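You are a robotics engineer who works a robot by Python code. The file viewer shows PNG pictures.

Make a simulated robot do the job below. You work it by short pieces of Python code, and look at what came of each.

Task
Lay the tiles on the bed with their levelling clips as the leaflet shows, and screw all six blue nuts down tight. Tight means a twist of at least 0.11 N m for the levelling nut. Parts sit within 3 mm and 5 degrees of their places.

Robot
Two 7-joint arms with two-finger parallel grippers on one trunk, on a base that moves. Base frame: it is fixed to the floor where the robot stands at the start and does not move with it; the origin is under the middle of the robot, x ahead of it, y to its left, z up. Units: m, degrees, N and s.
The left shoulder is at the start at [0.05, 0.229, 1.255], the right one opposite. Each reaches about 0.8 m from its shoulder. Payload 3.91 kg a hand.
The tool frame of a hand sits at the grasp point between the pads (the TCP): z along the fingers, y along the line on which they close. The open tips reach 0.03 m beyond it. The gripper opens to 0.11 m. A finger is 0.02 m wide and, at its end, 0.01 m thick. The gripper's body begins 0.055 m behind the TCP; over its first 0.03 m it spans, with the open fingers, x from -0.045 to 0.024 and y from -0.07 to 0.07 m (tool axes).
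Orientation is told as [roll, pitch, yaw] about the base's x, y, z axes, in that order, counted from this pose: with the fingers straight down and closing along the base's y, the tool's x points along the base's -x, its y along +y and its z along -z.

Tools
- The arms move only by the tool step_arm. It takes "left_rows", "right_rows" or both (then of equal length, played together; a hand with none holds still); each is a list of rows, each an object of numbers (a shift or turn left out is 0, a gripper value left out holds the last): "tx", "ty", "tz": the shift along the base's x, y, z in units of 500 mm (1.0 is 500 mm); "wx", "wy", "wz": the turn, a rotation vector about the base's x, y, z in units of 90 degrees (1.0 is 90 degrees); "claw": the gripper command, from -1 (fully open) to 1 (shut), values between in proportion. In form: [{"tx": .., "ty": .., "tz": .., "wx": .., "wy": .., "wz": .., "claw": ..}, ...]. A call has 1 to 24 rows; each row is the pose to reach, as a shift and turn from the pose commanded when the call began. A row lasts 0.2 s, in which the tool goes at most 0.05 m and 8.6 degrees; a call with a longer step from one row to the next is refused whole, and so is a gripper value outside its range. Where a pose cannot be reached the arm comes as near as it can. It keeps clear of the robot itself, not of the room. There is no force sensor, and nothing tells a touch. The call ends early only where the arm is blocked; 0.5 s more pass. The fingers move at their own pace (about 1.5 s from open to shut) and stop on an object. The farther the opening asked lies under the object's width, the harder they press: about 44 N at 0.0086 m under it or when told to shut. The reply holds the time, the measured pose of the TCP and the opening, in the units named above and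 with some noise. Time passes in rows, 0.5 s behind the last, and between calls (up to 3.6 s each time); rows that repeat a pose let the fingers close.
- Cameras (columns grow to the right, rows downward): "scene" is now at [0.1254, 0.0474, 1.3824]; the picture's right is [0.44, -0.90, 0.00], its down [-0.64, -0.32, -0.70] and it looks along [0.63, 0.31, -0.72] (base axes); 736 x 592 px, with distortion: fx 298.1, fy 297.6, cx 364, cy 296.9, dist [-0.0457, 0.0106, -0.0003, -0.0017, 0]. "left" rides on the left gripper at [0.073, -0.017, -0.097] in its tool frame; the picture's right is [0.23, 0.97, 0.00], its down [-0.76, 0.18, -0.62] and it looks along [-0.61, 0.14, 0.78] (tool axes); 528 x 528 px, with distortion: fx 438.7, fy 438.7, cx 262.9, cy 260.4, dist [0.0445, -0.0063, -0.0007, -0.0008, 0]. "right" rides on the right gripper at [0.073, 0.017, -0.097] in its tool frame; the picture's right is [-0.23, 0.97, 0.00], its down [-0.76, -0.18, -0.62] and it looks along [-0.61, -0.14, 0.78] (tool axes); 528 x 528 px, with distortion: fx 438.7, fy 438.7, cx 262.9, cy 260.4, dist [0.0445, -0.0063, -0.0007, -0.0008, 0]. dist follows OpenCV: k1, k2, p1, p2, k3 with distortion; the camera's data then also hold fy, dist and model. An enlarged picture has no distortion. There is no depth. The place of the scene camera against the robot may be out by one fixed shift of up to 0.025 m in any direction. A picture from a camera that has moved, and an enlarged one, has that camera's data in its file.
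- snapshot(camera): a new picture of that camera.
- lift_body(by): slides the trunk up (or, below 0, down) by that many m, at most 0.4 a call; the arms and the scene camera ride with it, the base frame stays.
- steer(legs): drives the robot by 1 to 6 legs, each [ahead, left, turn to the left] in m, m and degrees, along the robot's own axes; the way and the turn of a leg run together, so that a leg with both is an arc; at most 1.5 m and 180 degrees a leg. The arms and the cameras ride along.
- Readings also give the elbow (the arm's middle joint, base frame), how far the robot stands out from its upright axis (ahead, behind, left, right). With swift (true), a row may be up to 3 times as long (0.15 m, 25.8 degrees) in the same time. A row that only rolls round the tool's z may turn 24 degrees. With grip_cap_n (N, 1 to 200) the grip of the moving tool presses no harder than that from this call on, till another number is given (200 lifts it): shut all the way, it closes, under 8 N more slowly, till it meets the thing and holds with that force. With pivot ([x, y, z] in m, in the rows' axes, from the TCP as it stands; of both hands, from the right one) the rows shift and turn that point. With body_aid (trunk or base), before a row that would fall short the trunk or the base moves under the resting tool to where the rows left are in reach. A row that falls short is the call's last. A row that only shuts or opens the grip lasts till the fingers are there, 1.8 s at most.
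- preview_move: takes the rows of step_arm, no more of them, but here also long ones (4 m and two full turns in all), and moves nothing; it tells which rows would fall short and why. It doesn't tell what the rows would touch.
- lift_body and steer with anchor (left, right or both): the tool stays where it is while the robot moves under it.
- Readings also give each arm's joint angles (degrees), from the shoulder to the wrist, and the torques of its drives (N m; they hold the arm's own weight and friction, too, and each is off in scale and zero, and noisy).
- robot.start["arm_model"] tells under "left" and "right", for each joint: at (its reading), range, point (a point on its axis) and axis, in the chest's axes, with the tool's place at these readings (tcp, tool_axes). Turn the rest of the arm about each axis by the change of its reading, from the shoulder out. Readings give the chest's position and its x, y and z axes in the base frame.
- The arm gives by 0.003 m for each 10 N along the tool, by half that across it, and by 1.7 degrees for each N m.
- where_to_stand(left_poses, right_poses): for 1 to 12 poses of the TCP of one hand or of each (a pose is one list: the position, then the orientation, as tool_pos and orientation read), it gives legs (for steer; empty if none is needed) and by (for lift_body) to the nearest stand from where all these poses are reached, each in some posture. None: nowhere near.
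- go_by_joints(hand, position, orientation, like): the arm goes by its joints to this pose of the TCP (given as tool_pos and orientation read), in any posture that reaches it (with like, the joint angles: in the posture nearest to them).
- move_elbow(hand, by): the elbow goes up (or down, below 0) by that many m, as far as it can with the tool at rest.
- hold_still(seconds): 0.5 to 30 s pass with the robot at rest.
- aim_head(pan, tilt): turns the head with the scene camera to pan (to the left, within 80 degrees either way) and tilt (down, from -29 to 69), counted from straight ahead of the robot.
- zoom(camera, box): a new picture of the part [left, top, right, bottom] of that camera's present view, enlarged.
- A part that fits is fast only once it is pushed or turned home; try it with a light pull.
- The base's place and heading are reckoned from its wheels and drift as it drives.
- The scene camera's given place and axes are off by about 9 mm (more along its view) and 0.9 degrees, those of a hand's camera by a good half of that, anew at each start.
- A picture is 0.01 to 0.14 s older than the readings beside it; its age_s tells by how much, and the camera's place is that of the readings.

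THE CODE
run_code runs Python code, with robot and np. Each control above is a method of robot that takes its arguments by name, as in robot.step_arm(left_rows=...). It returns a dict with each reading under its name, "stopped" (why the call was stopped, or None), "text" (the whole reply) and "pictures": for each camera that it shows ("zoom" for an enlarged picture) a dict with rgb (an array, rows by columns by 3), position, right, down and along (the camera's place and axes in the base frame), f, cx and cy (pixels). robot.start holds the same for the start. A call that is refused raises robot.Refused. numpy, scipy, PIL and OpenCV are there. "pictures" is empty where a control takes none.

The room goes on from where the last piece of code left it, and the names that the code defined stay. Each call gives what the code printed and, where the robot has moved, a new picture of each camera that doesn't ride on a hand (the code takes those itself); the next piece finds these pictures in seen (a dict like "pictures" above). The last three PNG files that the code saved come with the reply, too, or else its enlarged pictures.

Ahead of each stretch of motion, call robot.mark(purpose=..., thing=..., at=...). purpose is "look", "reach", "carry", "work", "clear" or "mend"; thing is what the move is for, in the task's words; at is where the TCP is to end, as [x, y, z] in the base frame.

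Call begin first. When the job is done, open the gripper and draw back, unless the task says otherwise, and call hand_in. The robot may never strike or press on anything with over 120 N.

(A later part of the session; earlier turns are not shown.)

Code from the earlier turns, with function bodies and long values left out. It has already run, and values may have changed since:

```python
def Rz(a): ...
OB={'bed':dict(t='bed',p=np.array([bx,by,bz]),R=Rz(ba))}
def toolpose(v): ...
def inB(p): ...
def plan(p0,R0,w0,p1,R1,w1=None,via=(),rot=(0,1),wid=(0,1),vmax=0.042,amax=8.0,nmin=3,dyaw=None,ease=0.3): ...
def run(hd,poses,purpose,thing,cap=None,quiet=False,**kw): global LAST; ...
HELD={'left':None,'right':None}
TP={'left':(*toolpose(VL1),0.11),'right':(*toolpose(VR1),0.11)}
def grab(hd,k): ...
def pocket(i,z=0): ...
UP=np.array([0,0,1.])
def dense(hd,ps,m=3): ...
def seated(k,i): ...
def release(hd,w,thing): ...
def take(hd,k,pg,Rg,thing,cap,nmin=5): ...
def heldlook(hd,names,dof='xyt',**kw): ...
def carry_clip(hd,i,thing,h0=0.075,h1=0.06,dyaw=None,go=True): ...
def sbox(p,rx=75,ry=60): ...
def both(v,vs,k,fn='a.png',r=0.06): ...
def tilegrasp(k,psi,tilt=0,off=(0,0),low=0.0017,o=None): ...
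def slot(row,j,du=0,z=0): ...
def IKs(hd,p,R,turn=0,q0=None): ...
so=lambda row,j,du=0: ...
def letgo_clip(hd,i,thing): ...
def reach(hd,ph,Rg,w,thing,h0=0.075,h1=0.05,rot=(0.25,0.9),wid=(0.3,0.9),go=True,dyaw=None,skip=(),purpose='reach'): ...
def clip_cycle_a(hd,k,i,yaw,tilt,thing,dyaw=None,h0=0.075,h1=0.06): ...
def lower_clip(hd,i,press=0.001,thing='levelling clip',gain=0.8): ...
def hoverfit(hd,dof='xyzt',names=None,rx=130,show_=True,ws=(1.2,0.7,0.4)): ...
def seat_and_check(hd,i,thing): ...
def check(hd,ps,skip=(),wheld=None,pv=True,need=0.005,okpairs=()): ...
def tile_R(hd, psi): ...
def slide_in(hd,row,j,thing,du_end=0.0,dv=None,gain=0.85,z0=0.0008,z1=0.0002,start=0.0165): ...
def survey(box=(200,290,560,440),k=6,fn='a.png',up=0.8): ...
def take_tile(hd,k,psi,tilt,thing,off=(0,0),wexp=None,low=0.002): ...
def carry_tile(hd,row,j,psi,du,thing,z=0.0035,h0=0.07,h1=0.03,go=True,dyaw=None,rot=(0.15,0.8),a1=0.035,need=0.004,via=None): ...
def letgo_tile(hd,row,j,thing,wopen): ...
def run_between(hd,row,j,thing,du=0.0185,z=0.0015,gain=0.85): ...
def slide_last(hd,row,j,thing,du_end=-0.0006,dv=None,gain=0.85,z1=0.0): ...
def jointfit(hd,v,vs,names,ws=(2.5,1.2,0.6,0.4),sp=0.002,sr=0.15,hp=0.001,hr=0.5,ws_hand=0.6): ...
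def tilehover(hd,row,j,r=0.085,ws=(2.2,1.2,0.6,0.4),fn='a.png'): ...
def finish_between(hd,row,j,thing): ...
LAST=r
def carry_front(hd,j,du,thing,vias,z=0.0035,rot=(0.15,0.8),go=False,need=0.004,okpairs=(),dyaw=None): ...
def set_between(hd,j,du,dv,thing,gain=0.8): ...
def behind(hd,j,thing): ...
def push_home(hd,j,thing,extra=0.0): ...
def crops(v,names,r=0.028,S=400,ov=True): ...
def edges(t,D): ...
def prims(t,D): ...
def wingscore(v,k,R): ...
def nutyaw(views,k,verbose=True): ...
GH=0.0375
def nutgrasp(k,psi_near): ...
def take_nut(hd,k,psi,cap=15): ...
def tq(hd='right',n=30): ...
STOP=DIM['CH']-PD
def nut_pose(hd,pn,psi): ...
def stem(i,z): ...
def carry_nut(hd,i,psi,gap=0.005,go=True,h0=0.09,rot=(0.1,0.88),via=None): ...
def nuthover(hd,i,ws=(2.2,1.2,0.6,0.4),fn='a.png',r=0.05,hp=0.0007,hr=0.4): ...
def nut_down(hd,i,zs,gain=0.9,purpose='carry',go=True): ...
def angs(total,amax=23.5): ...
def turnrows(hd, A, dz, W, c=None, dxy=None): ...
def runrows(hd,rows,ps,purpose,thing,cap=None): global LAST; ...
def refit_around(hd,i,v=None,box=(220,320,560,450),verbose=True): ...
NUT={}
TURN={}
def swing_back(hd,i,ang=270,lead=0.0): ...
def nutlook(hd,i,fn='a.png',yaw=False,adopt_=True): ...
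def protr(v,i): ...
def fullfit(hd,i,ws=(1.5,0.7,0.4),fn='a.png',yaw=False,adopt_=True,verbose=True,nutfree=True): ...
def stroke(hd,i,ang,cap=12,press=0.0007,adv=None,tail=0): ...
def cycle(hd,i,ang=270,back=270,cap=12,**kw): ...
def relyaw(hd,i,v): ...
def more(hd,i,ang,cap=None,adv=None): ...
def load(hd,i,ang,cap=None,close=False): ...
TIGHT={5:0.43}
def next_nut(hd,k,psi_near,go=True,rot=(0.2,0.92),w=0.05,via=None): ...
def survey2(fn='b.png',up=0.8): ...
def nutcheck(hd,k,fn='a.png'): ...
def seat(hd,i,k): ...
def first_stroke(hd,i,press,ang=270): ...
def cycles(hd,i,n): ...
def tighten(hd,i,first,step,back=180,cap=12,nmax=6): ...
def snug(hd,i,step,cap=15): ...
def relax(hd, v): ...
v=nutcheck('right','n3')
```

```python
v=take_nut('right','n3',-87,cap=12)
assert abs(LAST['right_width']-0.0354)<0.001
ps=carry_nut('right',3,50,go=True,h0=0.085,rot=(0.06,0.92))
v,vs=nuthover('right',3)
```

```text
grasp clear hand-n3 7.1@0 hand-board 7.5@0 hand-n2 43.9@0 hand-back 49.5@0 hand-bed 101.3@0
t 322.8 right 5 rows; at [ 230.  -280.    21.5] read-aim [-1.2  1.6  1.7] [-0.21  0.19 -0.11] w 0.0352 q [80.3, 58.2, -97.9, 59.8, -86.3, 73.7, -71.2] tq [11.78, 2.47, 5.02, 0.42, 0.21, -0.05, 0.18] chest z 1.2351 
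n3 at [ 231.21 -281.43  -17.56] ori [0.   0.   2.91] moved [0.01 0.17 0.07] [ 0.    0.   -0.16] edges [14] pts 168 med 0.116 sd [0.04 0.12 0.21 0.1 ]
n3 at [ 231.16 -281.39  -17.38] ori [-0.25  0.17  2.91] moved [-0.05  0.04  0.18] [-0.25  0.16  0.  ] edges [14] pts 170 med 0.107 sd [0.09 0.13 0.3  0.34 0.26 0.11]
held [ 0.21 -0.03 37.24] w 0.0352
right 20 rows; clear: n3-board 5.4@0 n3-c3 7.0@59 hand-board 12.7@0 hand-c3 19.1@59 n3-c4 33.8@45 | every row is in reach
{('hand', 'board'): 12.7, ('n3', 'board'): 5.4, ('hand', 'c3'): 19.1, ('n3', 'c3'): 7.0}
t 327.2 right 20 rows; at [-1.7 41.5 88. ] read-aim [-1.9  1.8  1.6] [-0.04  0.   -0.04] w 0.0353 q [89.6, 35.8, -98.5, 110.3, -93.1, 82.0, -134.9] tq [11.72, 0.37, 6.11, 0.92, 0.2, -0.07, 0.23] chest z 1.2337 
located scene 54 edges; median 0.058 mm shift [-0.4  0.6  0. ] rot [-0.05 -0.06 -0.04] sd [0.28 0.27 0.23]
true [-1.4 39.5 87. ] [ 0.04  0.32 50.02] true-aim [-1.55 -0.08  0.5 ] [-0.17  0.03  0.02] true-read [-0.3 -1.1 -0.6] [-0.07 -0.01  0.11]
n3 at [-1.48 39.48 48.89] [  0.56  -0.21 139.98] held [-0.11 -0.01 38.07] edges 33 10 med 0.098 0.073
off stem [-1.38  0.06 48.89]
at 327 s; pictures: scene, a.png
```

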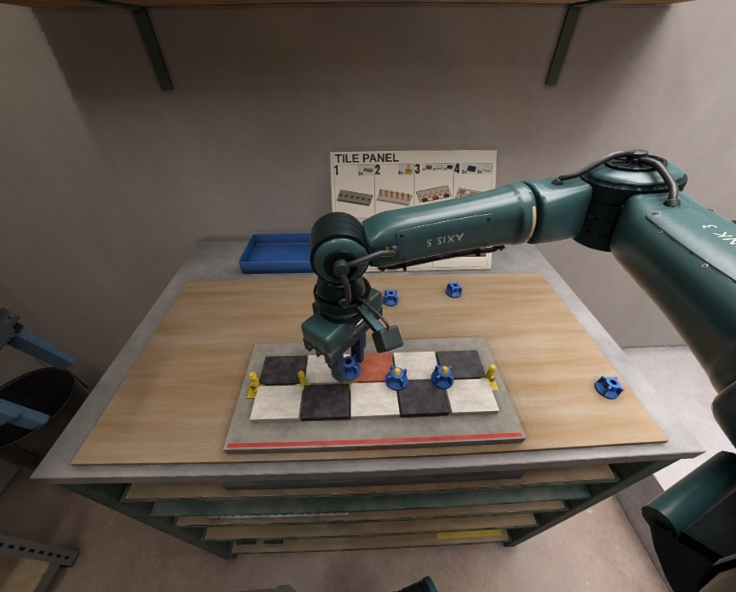

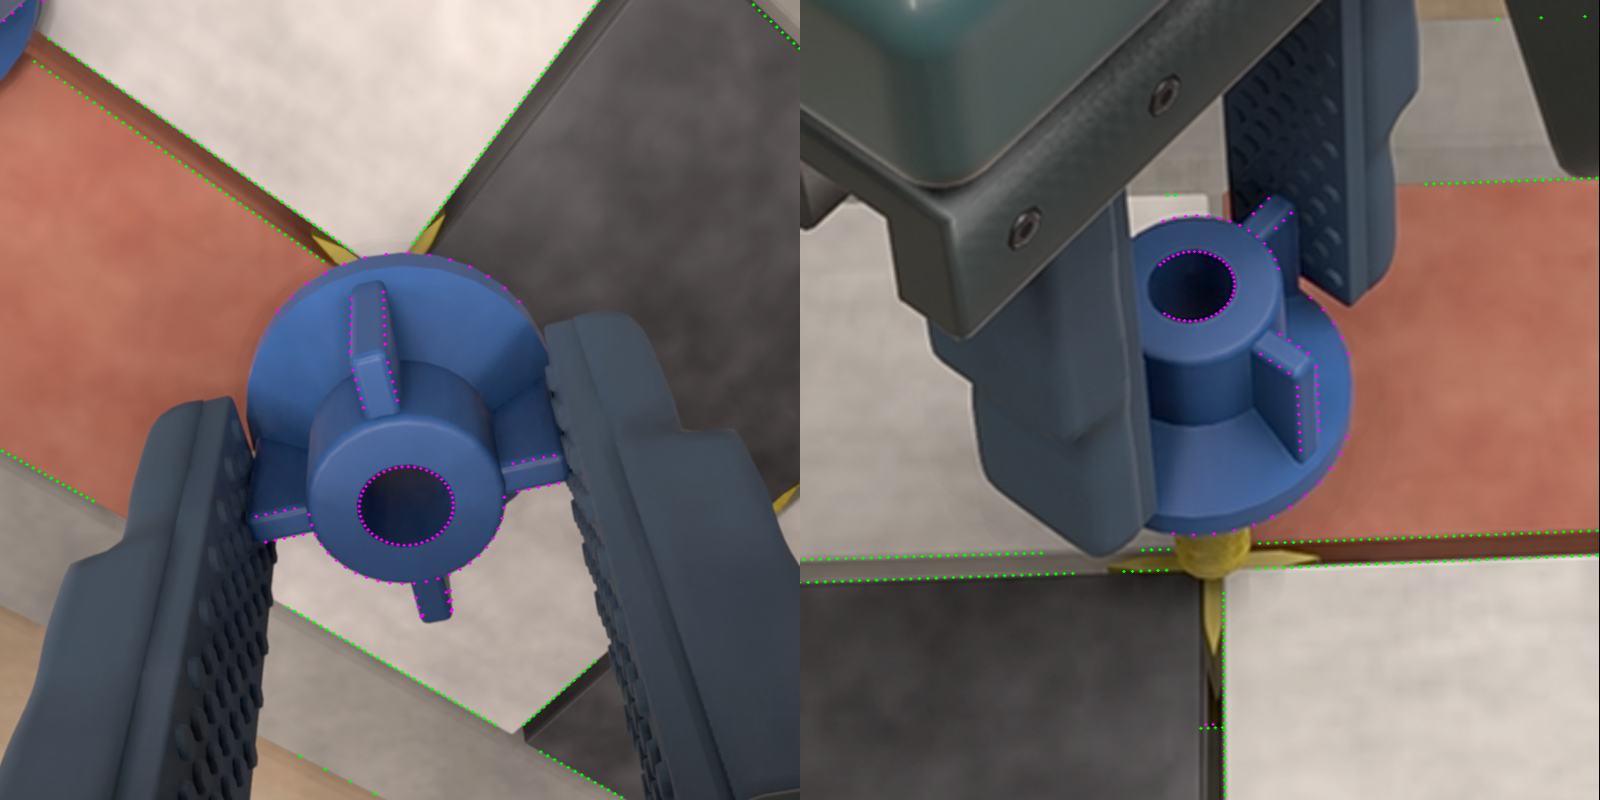

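```python
def start_nut(hd,i,k,gain=0.6):
    z=inB(OB[k]['p'])[2]; hz=HELD[hd][1][2]
    nut_down(hd,i,[z-0.002,(z-0.002+0.0435)/2,0.0435,0.041,0.039],gain=gain)
    v,vs=nuthover(hd,i,ws=(3,1.5,0.6,0.4),hp=0.001,fn='c.png')
    e=inB(OB[k]['p'])-inB(stem(i,0))
    if abs(e[2]-0.039)>0.0015 or abs(HELD[hd][1][2]-hz)>0.0008 or np.linalg.norm(e[:2])>0.0014: print('CHECK on tip'); return v,None
    v,press,h=seat(hd,i,k)
    if not(0.0016<h<0.0028 and 0.001<press<0.0045): print('CHECK on thread'); return v,None
    v,h=first_stroke(hd,i,press)
    if abs(h-0.0032)>0.0005: print('CHECK first stroke'); return v,None
    return v,h
v,h=start_nut('right',3,'n3')
```

```text
t 328.4 right 5 rows; at [-0.7 42.3 78.9] read-aim [-0.2  2.8  1.9] [ 0.21 -0.1  -0.16] w 0.0353 q [88.6, 35.7, -99.1, 109.8, -94.3, 81.1, -135.0] tq [11.29, 0.32, 5.72, 0.8, 0.14, -0.12, 0.2] chest z 1.2337 
located scene 54 edges; median 0.056 mm shift [-0.5  0.7  0. ] rot [-0.05 -0.05 -0.03] sd [0.29 0.27 0.23]
true [-0.5 39.8 77.9] [ 0.13  0.2  49.99] true-aim [0.03 0.3  0.87] [ 0.15 -0.01 -0.03] true-read [-0.1 -1.1 -1.6] [-0.01 -0.06  0.27]
n3 at [-0.66 39.8  39.89] [  0.6   -0.37 139.97] held [-0.05 -0.   38.05] edges 30 10 med 0.064 0.074
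off stem [-0.57  0.38 39.89]
t 329.6 right 5 rows; at [-0.5 40.8 57.3] read-aim [-0.3  1.2  3.8] [-0.02 -0.02 -0.13] w 0.0353 q [86.2, 35.3, -100.4, 108.7, -96.9, 79.2, -135.1] tq [8.84, 0.13, 4.2, 0.86, -0.08, -0.43, 0.23] chest z 1.2339 
  tiles r(0.8,0.6,0.4°) w2(0.3,0.5,-0.2°) w3(0.3,0.5,0.5°) d1(-0.2,0.4,0.2°) | med 0.15 hand-aim [ 0.18  0.14 -0.03] ori [ 0.04  0.07 50.01]
  nut off pocket [-0.02  0.66] z 17.65 yaw 50.0 (expected 50.0) in hand [-0.1  -0.02 37.87] rel yaw -0.0
  stem stands out 2.1 mm (side 0.0, score 39.8) -> gap to tiles 6.84
  press 2.0 mm
t 332.6 right 13 rows; read-aim [0.  1.6 1.7] [-0.05 -0.12 -0.15] w 0.0353 q [74.6, 35.9, -86.9, 109.1, -103.9, 88.6, 133.4] tq [10.0, 1.37, 4.27, 1.31, 0.23, 0.3, 0.2] 
  tiles r(0.6,0.6,0.1°) w2(0.3,0.2,-0.3°) w3(0.1,0.4,0.5°) d1(0.1,0.4,0.3°) | med 0.14 hand-aim [1.01 0.17 0.8 ] ori [ -0.04   0.15 140.18]
  nut off pocket [0.18 0.45] z 16.39 yaw 50.1 (expected 50.0) in hand [-0.08 -0.01 37.9 ] rel yaw -0.1
  stem stands out 3.3 mm (side 0.0, score 38.0) -> gap to tiles 5.64
  turned 270
at 333 s; pictures: scene, c.png, a.png, b.png
```

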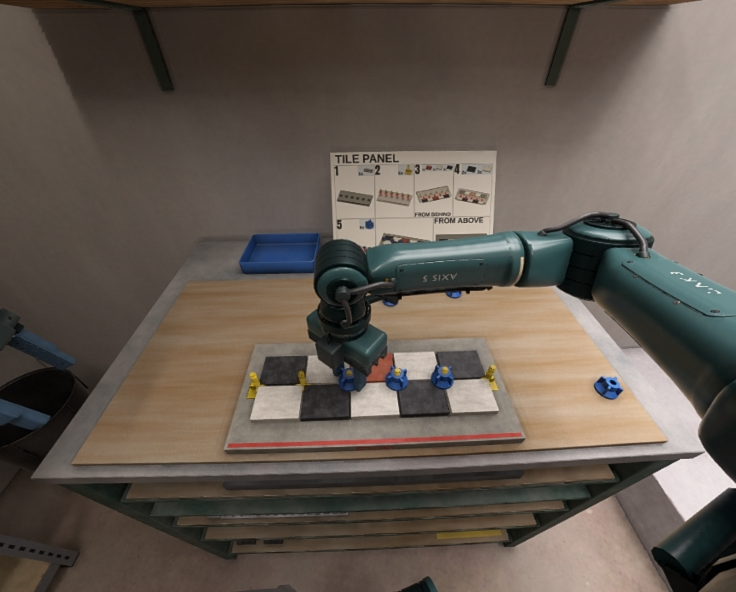

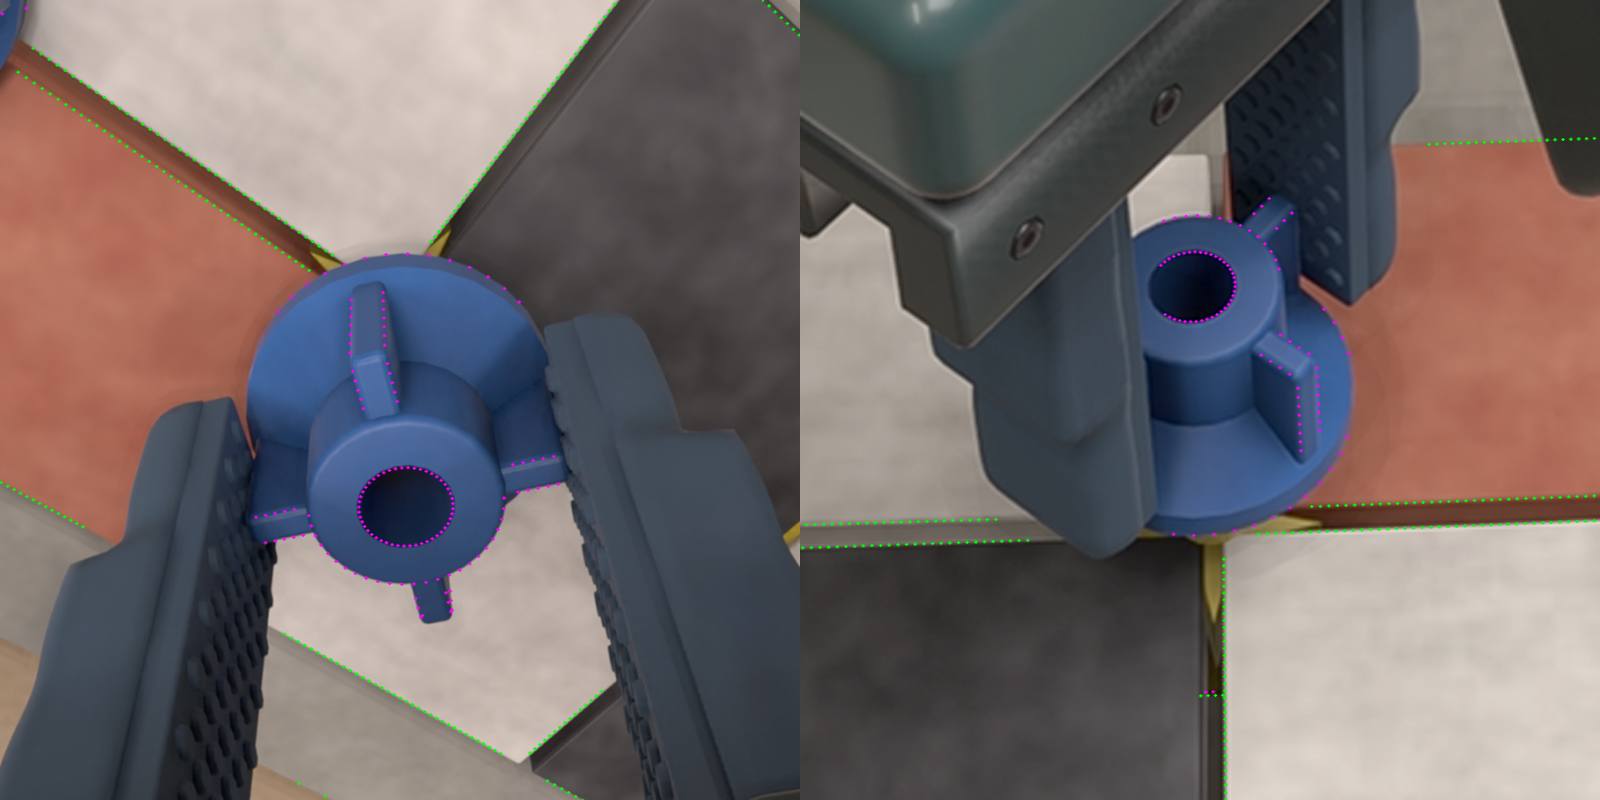

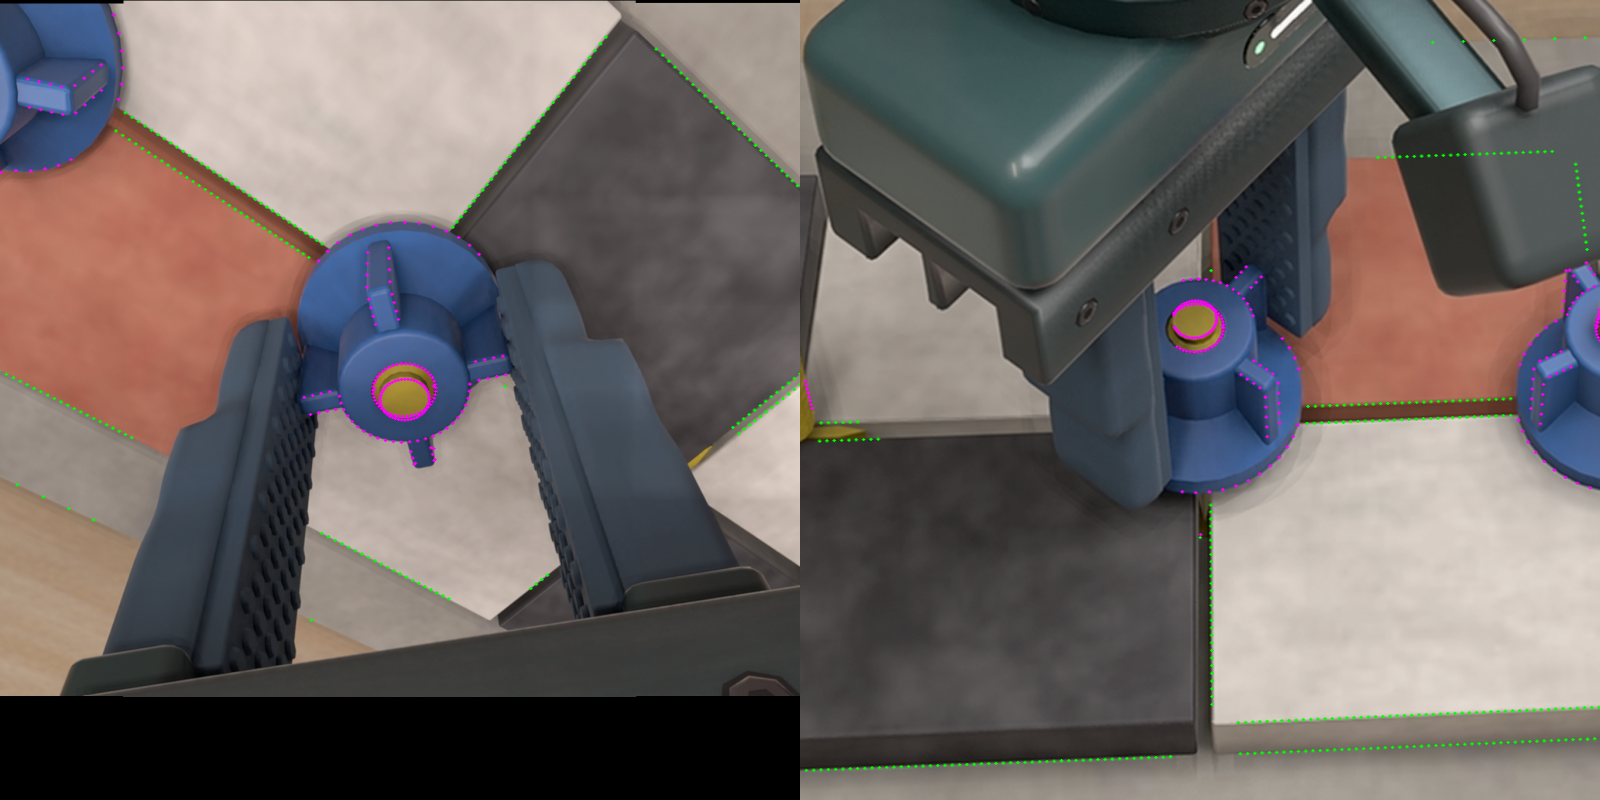

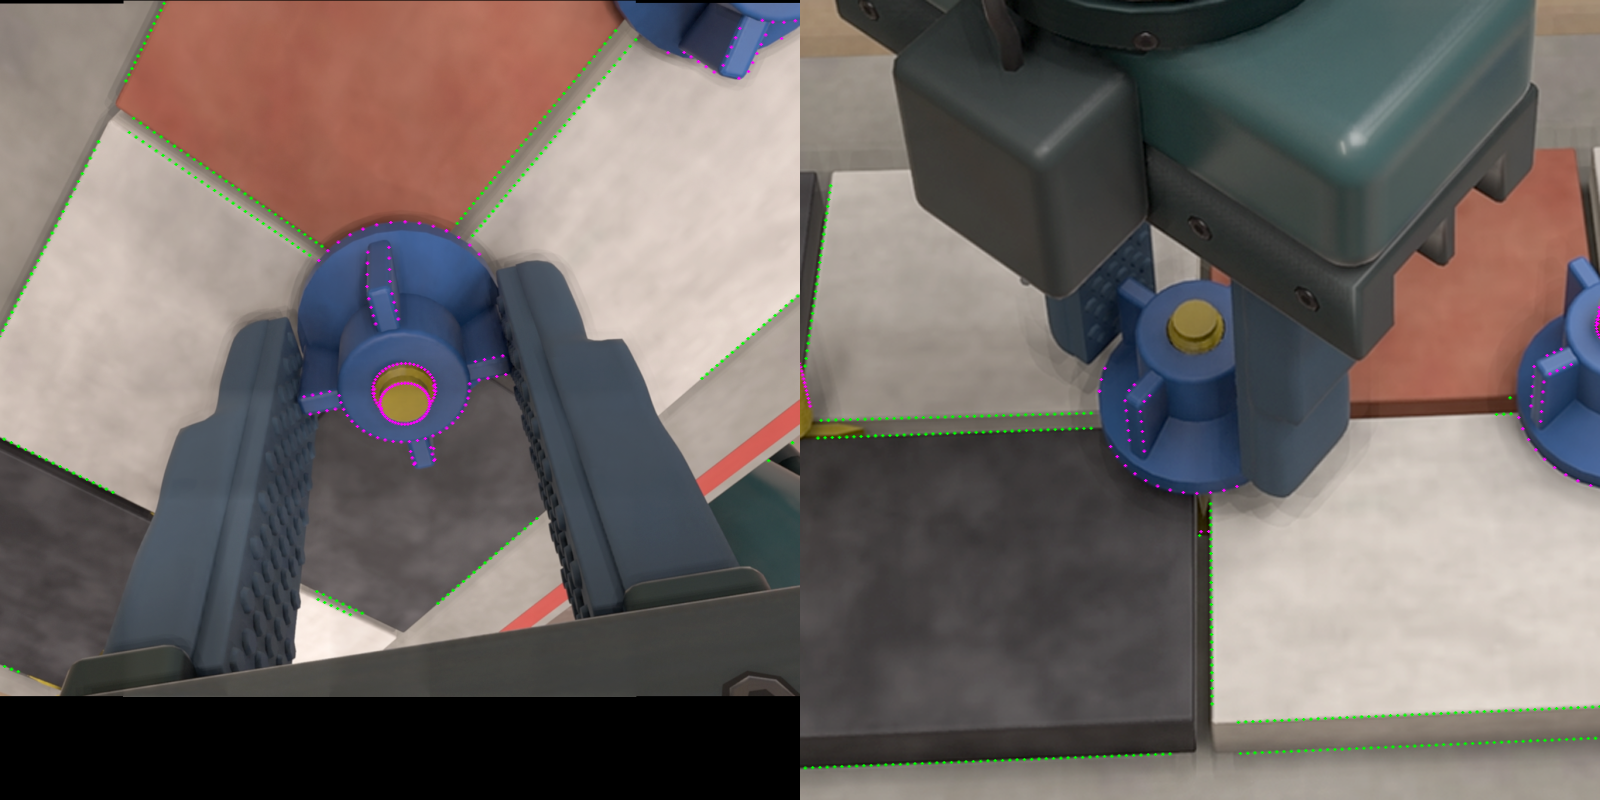

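```python
print([ (k,np.round(inB(np.array(x))*1000)) for k,x in LAST.items() if 'elbow' in k])
v,h=cycles('right',3,4)
print([ (k,np.round(inB(np.array(x))*1000)) for k,x in LAST.items() if 'elbow' in k])
```

```text
[('left_elbow', array([-381.,  534.,  291.])), ('right_elbow', array([  -4., -257.,  258.]))]
t 336.0 right 14 rows; read-aim [-1.5  1.2 -0.1] [ 0.23  0.01 -0.05] w 0.0451 q [86.7, 35.3, -101.2, 108.9, -96.8, 78.4, -135.2] tq [11.29, 1.29, 5.96, 1.5, 0.13, -0.08, 0.24] 
  tiles r(0.7,0.6,0.4°) w2(0.3,0.3,-0.3°) w3(0.3,0.5,0.5°) d1(-0.0,0.4,0.2°) | med 0.17 hand-aim [-0.18 -0.04 -0.37] ori [ 0.08  0.05 50.16]
  nut off pocket [-0.07  0.39] z 16.84 yaw 50.0 (expected 50.1) in hand [ 0.03 -0.01 36.68] rel yaw -0.2
t 340.1 right 14 rows; read-aim [0.7 1.  0.4] [-0.32 -0.19 -0.6 ] w 0.0355 q [74.2, 35.7, -86.8, 108.8, -104.2, 88.7, 133.7] tq [10.21, 1.56, 5.4, 1.92, -0.01, -0.1, 0.23] 
  tiles r(0.5,0.7,0.1°) w2(0.3,0.2,-0.3°) w3(0.1,0.4,0.5°) d1(0.0,0.4,0.2°) | med 0.14 hand-aim [1.18 0.4  0.46] ori [  0.26   0.29 139.71]
  nut off pocket [0.12 0.49] z 15.32 yaw 49.5 (expected 50.0) in hand [-0.21 -0.08 36.83] rel yaw -0.2
  stem stands out 4.5 mm (side 0.1, score 38.1) -> gap to tiles 4.44
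  turned 540
t 343.7 right 14 rows; read-aim [-0.2  1.8  0.2] [-0.11  0.11 -0.3 ] w 0.0452 q [85.5, 35.1, -101.1, 108.3, -97.7, 78.3, -135.2] tq [12.27, 0.34, 5.93, 1.15, 0.3, 0.07, 0.15] 
  tiles r(0.7,0.6,0.4°) w2(0.3,0.3,-0.2°) w3(0.3,0.5,0.5°) d1(-0.0,0.4,0.2°) | med 0.16 hand-aim [-0.32  0.15 -0.62] ori [ 0.07  0.22 49.87]
  nut off pocket [-0.1   0.44] z 15.73 yaw 49.8 (expected 49.5) in hand [-0.06 -0.24 36.47] rel yaw -0.1
t 347.8 right 14 rows; read-aim [-0.5  1.2  1.6] [ 0.04  0.25 -0.31] w 0.0354 q [72.4, 35.8, -85.1, 108.8, -105.2, 89.5, 133.2] tq [10.33, 1.62, 4.71, 1.47, 0.26, 0.51, 0.22] 
  tiles r(0.5,0.7,0.1°) w2(0.6,0.2,-0.0°) w3(0.1,0.4,0.4°) d1(0.1,0.5,0.2°) | med 0.13 hand-aim [1.35 0.33 0.81] ori [  0.09  -0.01 139.73]
  nut off pocket [0.62 0.26] z 14.09 yaw 49.6 (expected 49.8) in hand [ 0.38 -0.05 37.1 ] rel yaw -0.2
  stem stands out 5.4 mm (side 0.0, score 37.3) -> gap to tiles 3.54
  turned 810
t 351.2 right 14 rows; read-aim [-0.2  2.6  0.8] [ 0.11 -0.05 -0.01] w 0.0458 q [85.4, 35.3, -100.9, 108.5, -97.9, 78.3, -135.4] tq [11.91, 0.36, 6.02, 1.54, 0.24, 0.08, 0.23] 
  tiles r(0.7,0.6,0.4°) w2(0.6,0.2,0.1°) w3(0.3,0.5,0.5°) d1(-0.0,0.4,0.2°) | med 0.17 hand-aim [0.31 0.02 0.16] ori [ 0.05  0.05 50.07]
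  nut off pocket [0.25 0.42] z 14.61 yaw 49.8 (expected 49.6) in hand [ 0.29  0.58 37.15] rel yaw -0.2
t 355.3 right 14 rows; read-aim [0.8 1.5 0.8] [-0.06 -0.14 -0.71] w 0.0355 q [72.2, 35.6, -85.6, 108.4, -105.7, 89.1, 133.4] tq [10.14, 1.74, 5.32, 1.97, 0.07, 0.03, 0.24] 
  tiles r(0.5,0.7,0.1°) w2(0.6,0.2,0.0°) w3(0.1,0.4,0.4°) d1(0.1,0.5,0.2°) | med 0.13 hand-aim [1.43 0.35 0.55] ori [  0.2    0.16 139.48]
  nut off pocket [0.46 0.52] z 13.07 yaw 49.5 (expected 49.8) in hand [ 0.04 -0.05 37.4 ] rel yaw 0.0
  stem stands out 6.6 mm (side 0.1, score 35.7) -> gap to tiles 2.34
  turned 1080
t 358.7 right 14 rows; read-aim [-0.   1.7  0.5] [-0.08  0.13 -0.11] w 0.0455 q [85.1, 35.2, -100.9, 108.4, -98.1, 78.3, -135.3] tq [11.8, 1.3, 5.72, 1.65, 0.16, -0.02, 0.14] 
  tiles r(0.7,0.6,0.4°) w2(0.7,0.2,0.0°) w3(0.3,0.5,0.4°) d1(-0.0,0.4,0.2°) | med 0.17 hand-aim [-0.27  0.15 -0.16] ori [ 0.05  0.11 49.96]
  nut off pocket [0.26 0.48] z 13.43 yaw 49.8 (expected 49.5) in hand [ 0.03 -0.21 36.98] rel yaw -0.1
t 362.8 right 14 rows; read-aim [0.5 2.6 1.1] [ 0.05 -0.02 -0.2 ] w 0.0354 q [72.2, 35.8, -85.5, 108.7, -105.7, 89.1, 133.0] tq [10.68, 1.95, 4.28, 1.62, 0.33, 0.67, 0.21] 
  tiles r(0.5,0.7,0.1°) w2(0.6,0.2,0.0°) w3(0.1,0.4,0.4°) d1(0.1,0.5,0.2°) | med 0.14 hand-aim [ 1.25 -0.04  0.63] ori [  0.01   0.09 139.91]
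  nut off pocket [0.4 0.2] z 12.09 yaw 49.8 (expected 49.8) in hand [-0.09 -0.03 37.13] rel yaw -0.1
  stem stands out 7.7 mm (side 0.0, score 35.0) -> gap to tiles 1.24
  turned 1350
[('left_elbow', array([-384.,  536.,  291.])), ('right_elbow', array([  -7., -261.,  249.]))]
at 363 s; pictures: scene, a.png
```

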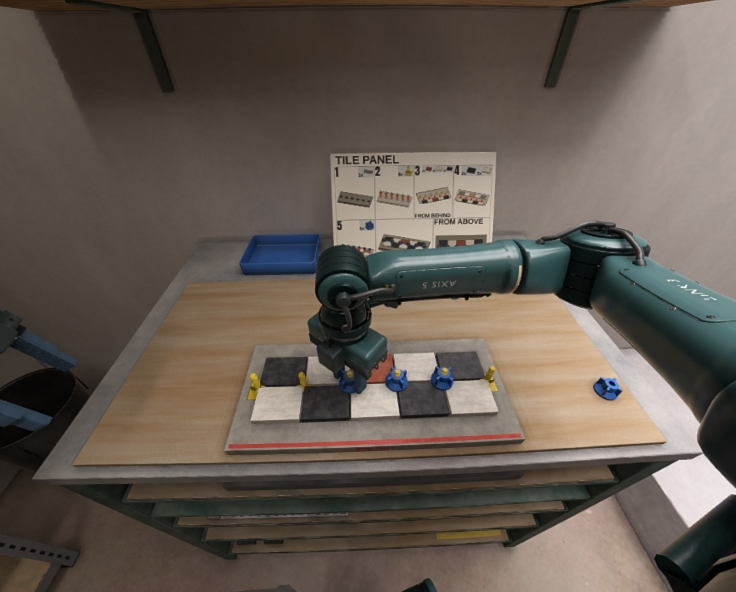

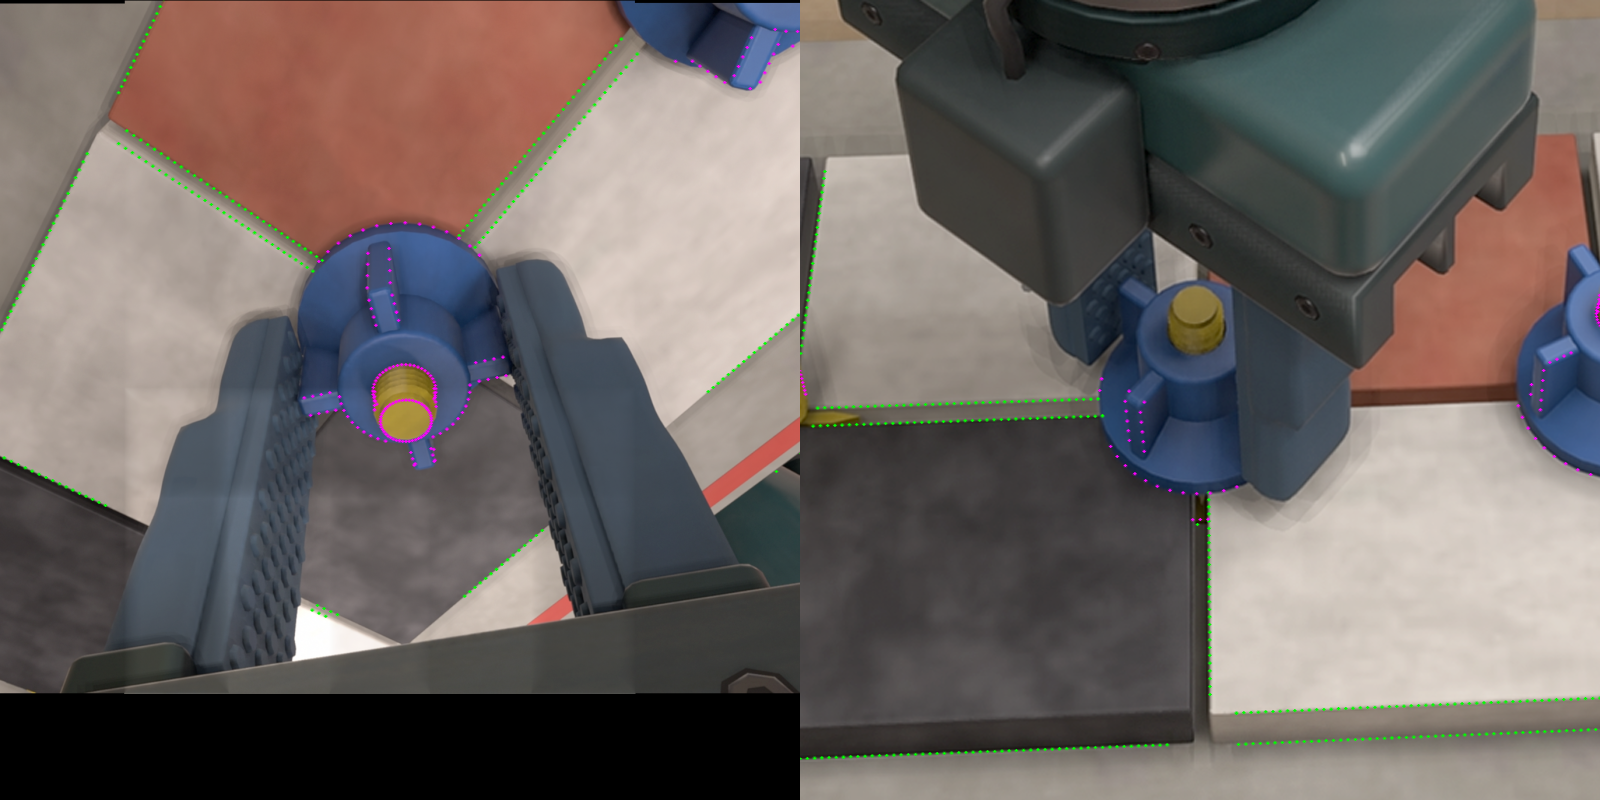

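```python
DR=np.array([0.0012,0.0002,0])
def tighten(hd,i,first=111,step=6,back=270,cap=15,nmax=5):
    swing_back(hd,i,back); v,vs=fullfit(hd,i,fn=None); r0=relyaw(hd,i,v)
    pt,Rt=toolpose(v); hp=Rt.T@(OB[NUT[i]]['p']-pt)
    if abs(r0)>4 or np.linalg.norm(hp[:2])>0.003 or abs(hp[2]-GH)>0.0025: print('CHECK before grip'); return v
    stroke(hd,i,first,cap=cap,press=0.0004)
    for n in range(nmax):
        v,vs=fullfit(hd,i,adopt_=False,yaw=True); protr(v,i); t7=LAST[hd+'_joint torques'][6]; ry=relyaw(hd,i,v); print('  turned',TURN[i],'slip %.1f'%(ry-r0),'j7',t7)
        if t7>0.425 or ry-r0>6 or n==nmax-1: break
        k=NUT[i]; A=[-step]; rows,ps=turnrows(hd,A,[0]*len(A),[0.0]*len(A)); runrows(hd,rows,ps,'work','blue nut'); TURN[i]+=step
        OB[k]=dict(OB[k]); OB[k]['R']=Rz(np.radians(-step))@OB[k]['R']
    TIGHT[i]=t7; return v
v=tighten('right',3)
```

```text
t 366.3 right 14 rows; read-aim [-1.1  2.   1.4] [0.18 0.04 0.1 ] w 0.0454 q [85.4, 35.3, -100.7, 108.6, -97.8, 78.5, -135.4] tq [12.18, 0.42, 5.88, 1.16, 0.28, -0.03, 0.19] 
  tiles r(0.7,0.6,0.4°) w2(0.7,0.1,0.0°) w3(0.2,0.5,0.5°) d1(-0.0,0.4,0.2°) | med 0.17 hand-aim [-0.05  0.26 -0.2 ] ori [ 0.11  0.06 50.12]
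  nut off pocket [0.14 0.41] z 12.30 yaw 50.0 (expected 49.8) in hand [ 0.13  0.05 37.09] rel yaw -0.2
t 368.7 right 7 rows; read-aim [-1.   1.2  2. ] [-0.06 -0.02  0.04] w 0.0354 q [81.8, 35.9, -96.5, 108.9, -100.2, 81.6, -24.7] tq [10.17, 1.45, 5.33, 1.46, 0.24, 0.04, 0.47] 
n3 yaw 30.0 score 25.2 median 8.2
  tiles r(0.6,0.6,0.3°) w2(0.6,0.2,0.1°) w3(0.4,0.4,0.5°) d1(0.2,0.5,0.4°) | med 0.14 hand-aim [0.83 0.57 0.73] ori [  0.2   -0.19 -60.57]
  nut off pocket [0.49 0.58] z 11.86 yaw 29.9 (expected 29.0) in hand [ 0.16 -0.11 37.4 ] rel yaw 0.4
  stem stands out 7.9 mm (side 0.0, score 39.1) -> gap to tiles 1.04
  turned 1461 slip 0.6 j7 0.47
at 369 s; pictures: scene, a.png
```

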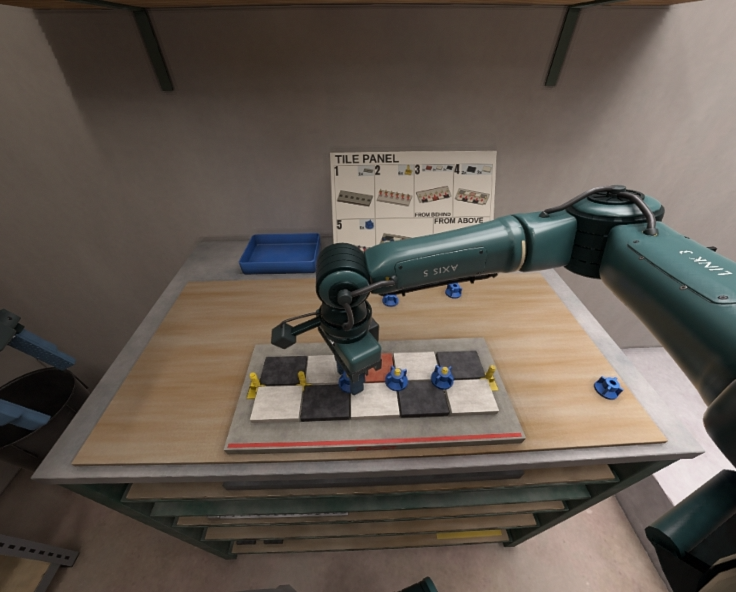

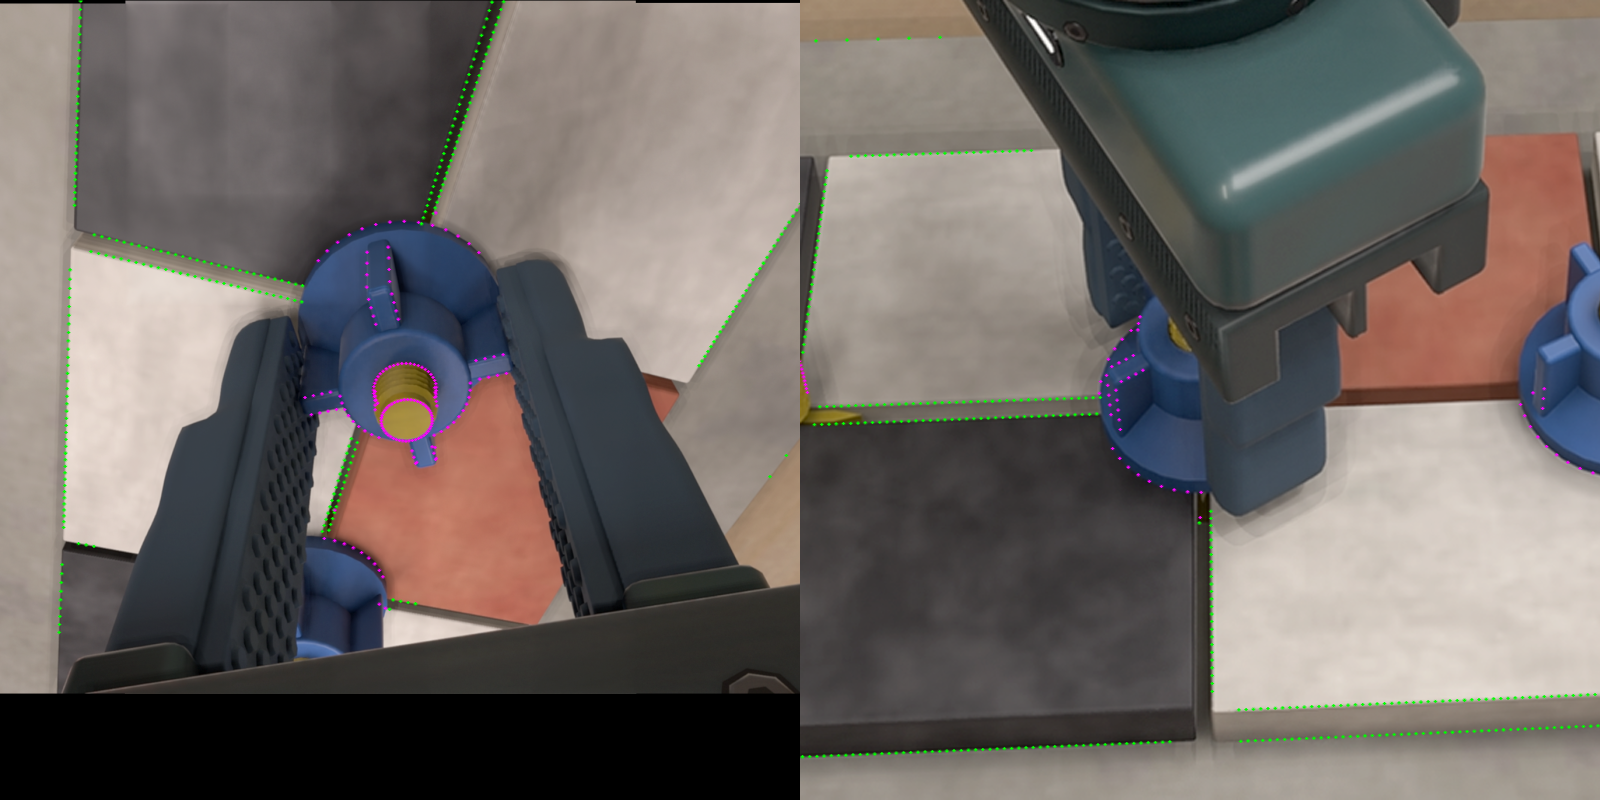

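```python
relax('right',v)
ps=next_nut('right','n2',-34)
v=nutcheck('right','n2'); vs=survey2()
```

```text
psi -34.0 hand-n2 7.1@0 hand-board 7.5@0 hand-back 21.0@0 hand-n1 101.9@0 hand-bed 112.4@0
right 12 rows; clear: hand-n3 7.0@2 hand-w3 12.4@0 hand-w2 12.6@0 hand-d1 13.4@0 hand-r 13.5@0 | every row is in reach
{('hand', 'd1'): 13.4, ('hand', 'w2'): 12.6, ('hand', 'w3'): 12.4, ('hand', 'r'): 13.5, ('hand', 'c3'): 18.1, ('hand', 'n3'): 7.0}
t 372.1 right 12 rows; at [ 254.4 -207.2   55.9] read-aim [-2.   0.3  1.1] [-0.03  0.14 -0.26] w 0.05 q [80.4, 48.3, -90.3, 54.2, -90.8, 80.4, -119.5] tq [14.18, 2.47, 4.59, 0.99, 0.13, -0.1, 0.21] chest z 1.2404 
located right 18 edges; median 0.112 mm shift [ 0.4 -1.4 -0.4] rot [-0.14  0.16  0.14] sd [0.43 0.41 0.27]
true [ 256.1 -208.9   54.4] [ -0.18   0.12 -33.84] true-aim [-0.31 -1.43 -0.49] [-0.08  0.2   0.14] true-read [ 0.6 -1.5 -1.2] [-0.12  0.1   0.27]
nut edges 18 med 0.117 wings 27.8
located scene 9 edges; median 0.047 mm shift [-0.3  0.2  0.1] rot [-0.02 -0.04  0.01] sd [0.51 0.91 0.32]
d3(1, 1)(0.9,0.2,-0.1°) d2(1, 5)(0.4,-1.2,-0.5°) r(1, 3)(0.7,0.5,0.3°) w2(1, 2)(0.7,0.2,0.1°) w4(1, 4)(0.9,0.1,0.0°) w3(-1, 3)(0.2,0.3,0.5°) w5(-1, 5)(-0.3,-1.1,-0.0°) d4(-1, 4)(0.6,-0.6,-0.1°) w1(-1, 1)(-0.2,-0.3,0.4°) d1(-1, 2)(0.2,0.6,0.3°) 
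P1 [0.25 0.18] P2 [0.27 0.13] P3 nut [ 0.54  0.48 11.76] 29.6 P4 nut [ 0.16  0.45 12.43] 24.6 P5 nut [-0.35  0.48 12.53] 36.8 P6 [-0.38 -0.78]
at 372 s; pictures: scene, a.png, b.png
```

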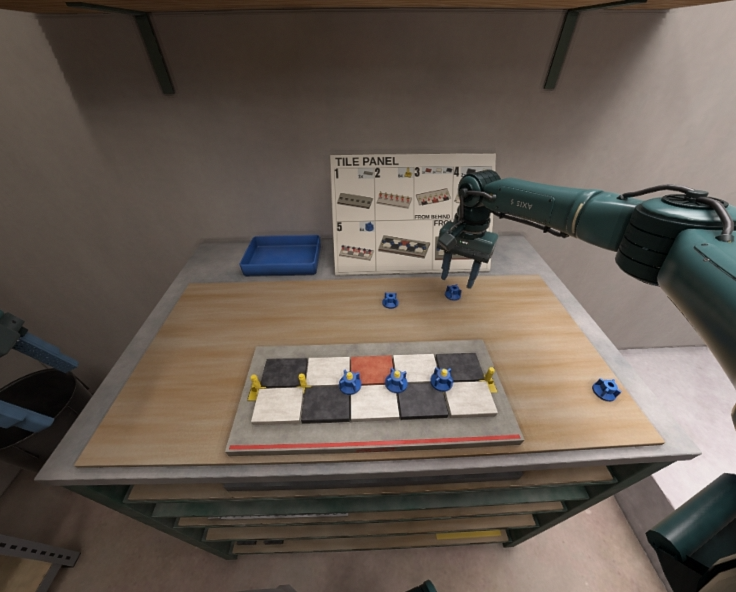

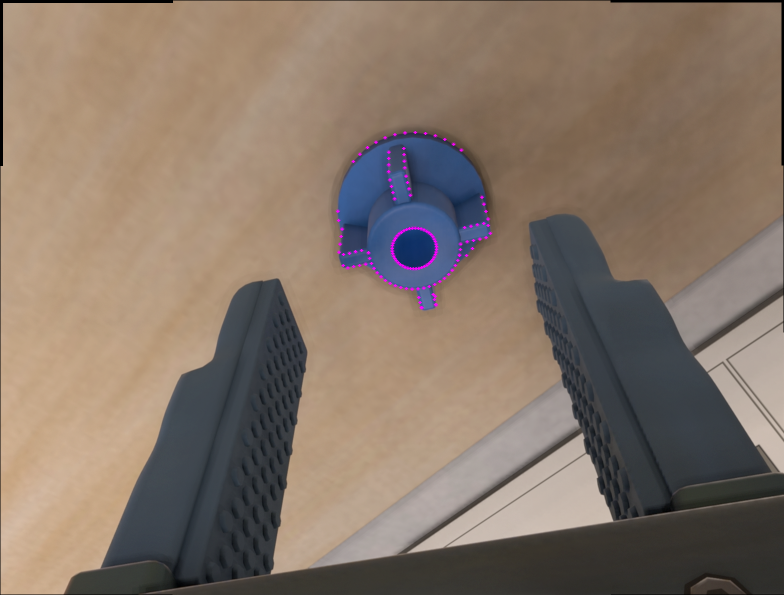

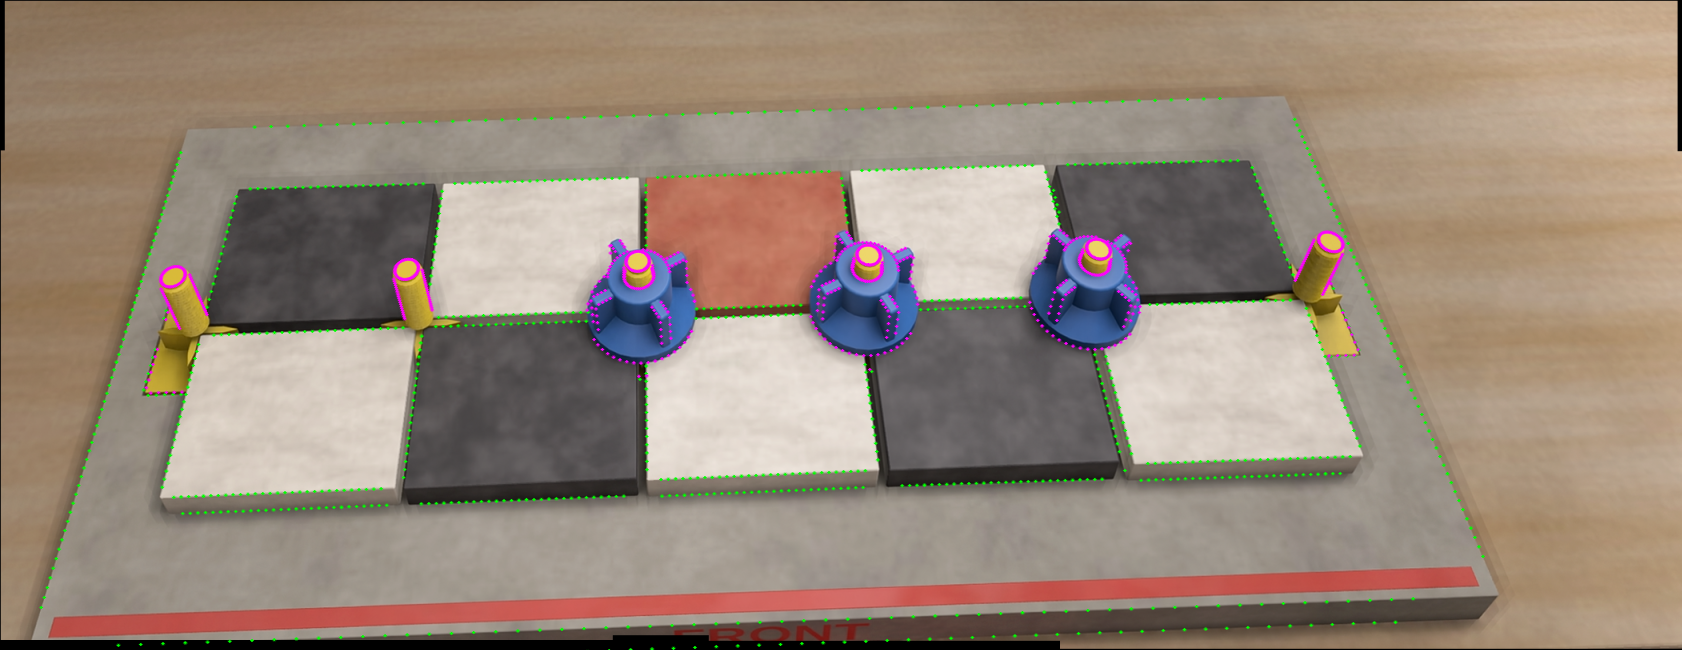

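```python
def carry_nut(hd,i,psi,gap=0.005,go=True,h0=0.085,rot=(0.1,0.88),via=None,bias=(0.0012,0,0)):
    p1,R1=nut_pose(hd,stem(i,STOP+gap)+OB['bed']['R']@np.array(bias),psi); p0=TP[hd][0]
    ps=plan(*TP[hd],p1,R1,via=[p0+0.06*UP,p0+(h0+0.02)*UP]+(via or [])+[p1+0.03*UP,p1+0.015*UP],rot=rot)
    check(hd,ps,wheld=LAST[hd+'_width'],need=0.0035); print({k:round(float(x[0])*1000,1) for k,x in CLR.items() if x[0]<0.02})
    if go: run(hd,ps,'carry','blue nut')
    return ps
v=take_nut('right','n2',-34,cap=12)
assert abs(LAST['right_width']-0.0354)<0.001
ps=carry_nut('right',2,54)
v,vs=nuthover('right',2)
A=angs(-270); rows,_=turnrows('right',A,[-0.035]*len(A),[0.0]*len(A)); print(robot.preview_move(right_rows=rows)['text'])
```

```text
grasp clear hand-n2 7.1@0 hand-board 7.5@0 hand-back 21.0@0 hand-n1 101.9@0 hand-bed 112.4@0
t 374.4 right 5 rows; at [ 254.2 -207.3   20.6] read-aim [-2.2  0.2  0.8] [ 0.36 -0.36 -0.56] w 0.0354 q [76.7, 46.7, -90.2, 51.7, -90.8, 76.1, -120.3] tq [13.72, 2.68, 4.57, 0.71, 0.24, -0.02, 0.16] chest z 1.2404 
n2 at [ 256.41 -207.55  -18.  ] ori [ 0.    0.   56.23] moved [ 0.01 -0.05 -0.37] [0.   0.   0.22] edges [14] pts 166 med 0.114 sd [0.12 0.06 0.21 0.1 ]
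n2 at [ 256.27 -207.64  -17.81] ori [-0.18  0.55 56.11] moved [-0.14 -0.09  0.2 ] [-0.56  0.15 -0.12] edges [14] pts 167 med 0.122 sd [0.12 0.1  0.3  0.25 0.35 0.12]
held [ 0.03 -0.18 37.67] w 0.0354
right 15 rows; clear: n2-board 4.6@0 n2-c2 7.0@44 hand-board 12.5@0 hand-c2 19.1@44 hand-back 21.1@0 | every row is in reach
{('hand', 'board'): 12.5, ('n2', 'board'): 4.6, ('hand', 'c2'): 19.1, ('n2', 'c2'): 7.0}
t 377.8 right 15 rows; at [  0.4 119.   88.9] read-aim [-1.2  1.5  2. ] [ 0.23  0.1  -0.54] w 0.0354 q [86.7, 22.1, -94.3, 97.1, -93.3, 84.3, -137.9] tq [12.67, 1.12, 6.5, 1.22, 0.22, -0.12, 0.15] chest z 1.2328 
located scene 44 edges; median 0.059 mm shift [-0.3  0.8 -0.1] rot [-0.06 -0.05 -0.03] sd [0.33 0.39 0.29]
true [  0.8 118.1  87.4] [ 0.69 -0.14 53.58] true-aim [-0.74  0.59  0.53] [ 0.4   0.09 -0.42] true-read [-0.7 -1.4  0.6] [-0.03 -0.02  0.09]
n2 at [  0.87 118.53  49.12] [  0.08  -0.24 143.55] held [-0.24 -0.24 38.3 ] edges 28 10 med 0.054 0.084
off stem [ 0.6   1.04 49.12]
every row is in reach
at 378 s; pictures: scene, a.png
```

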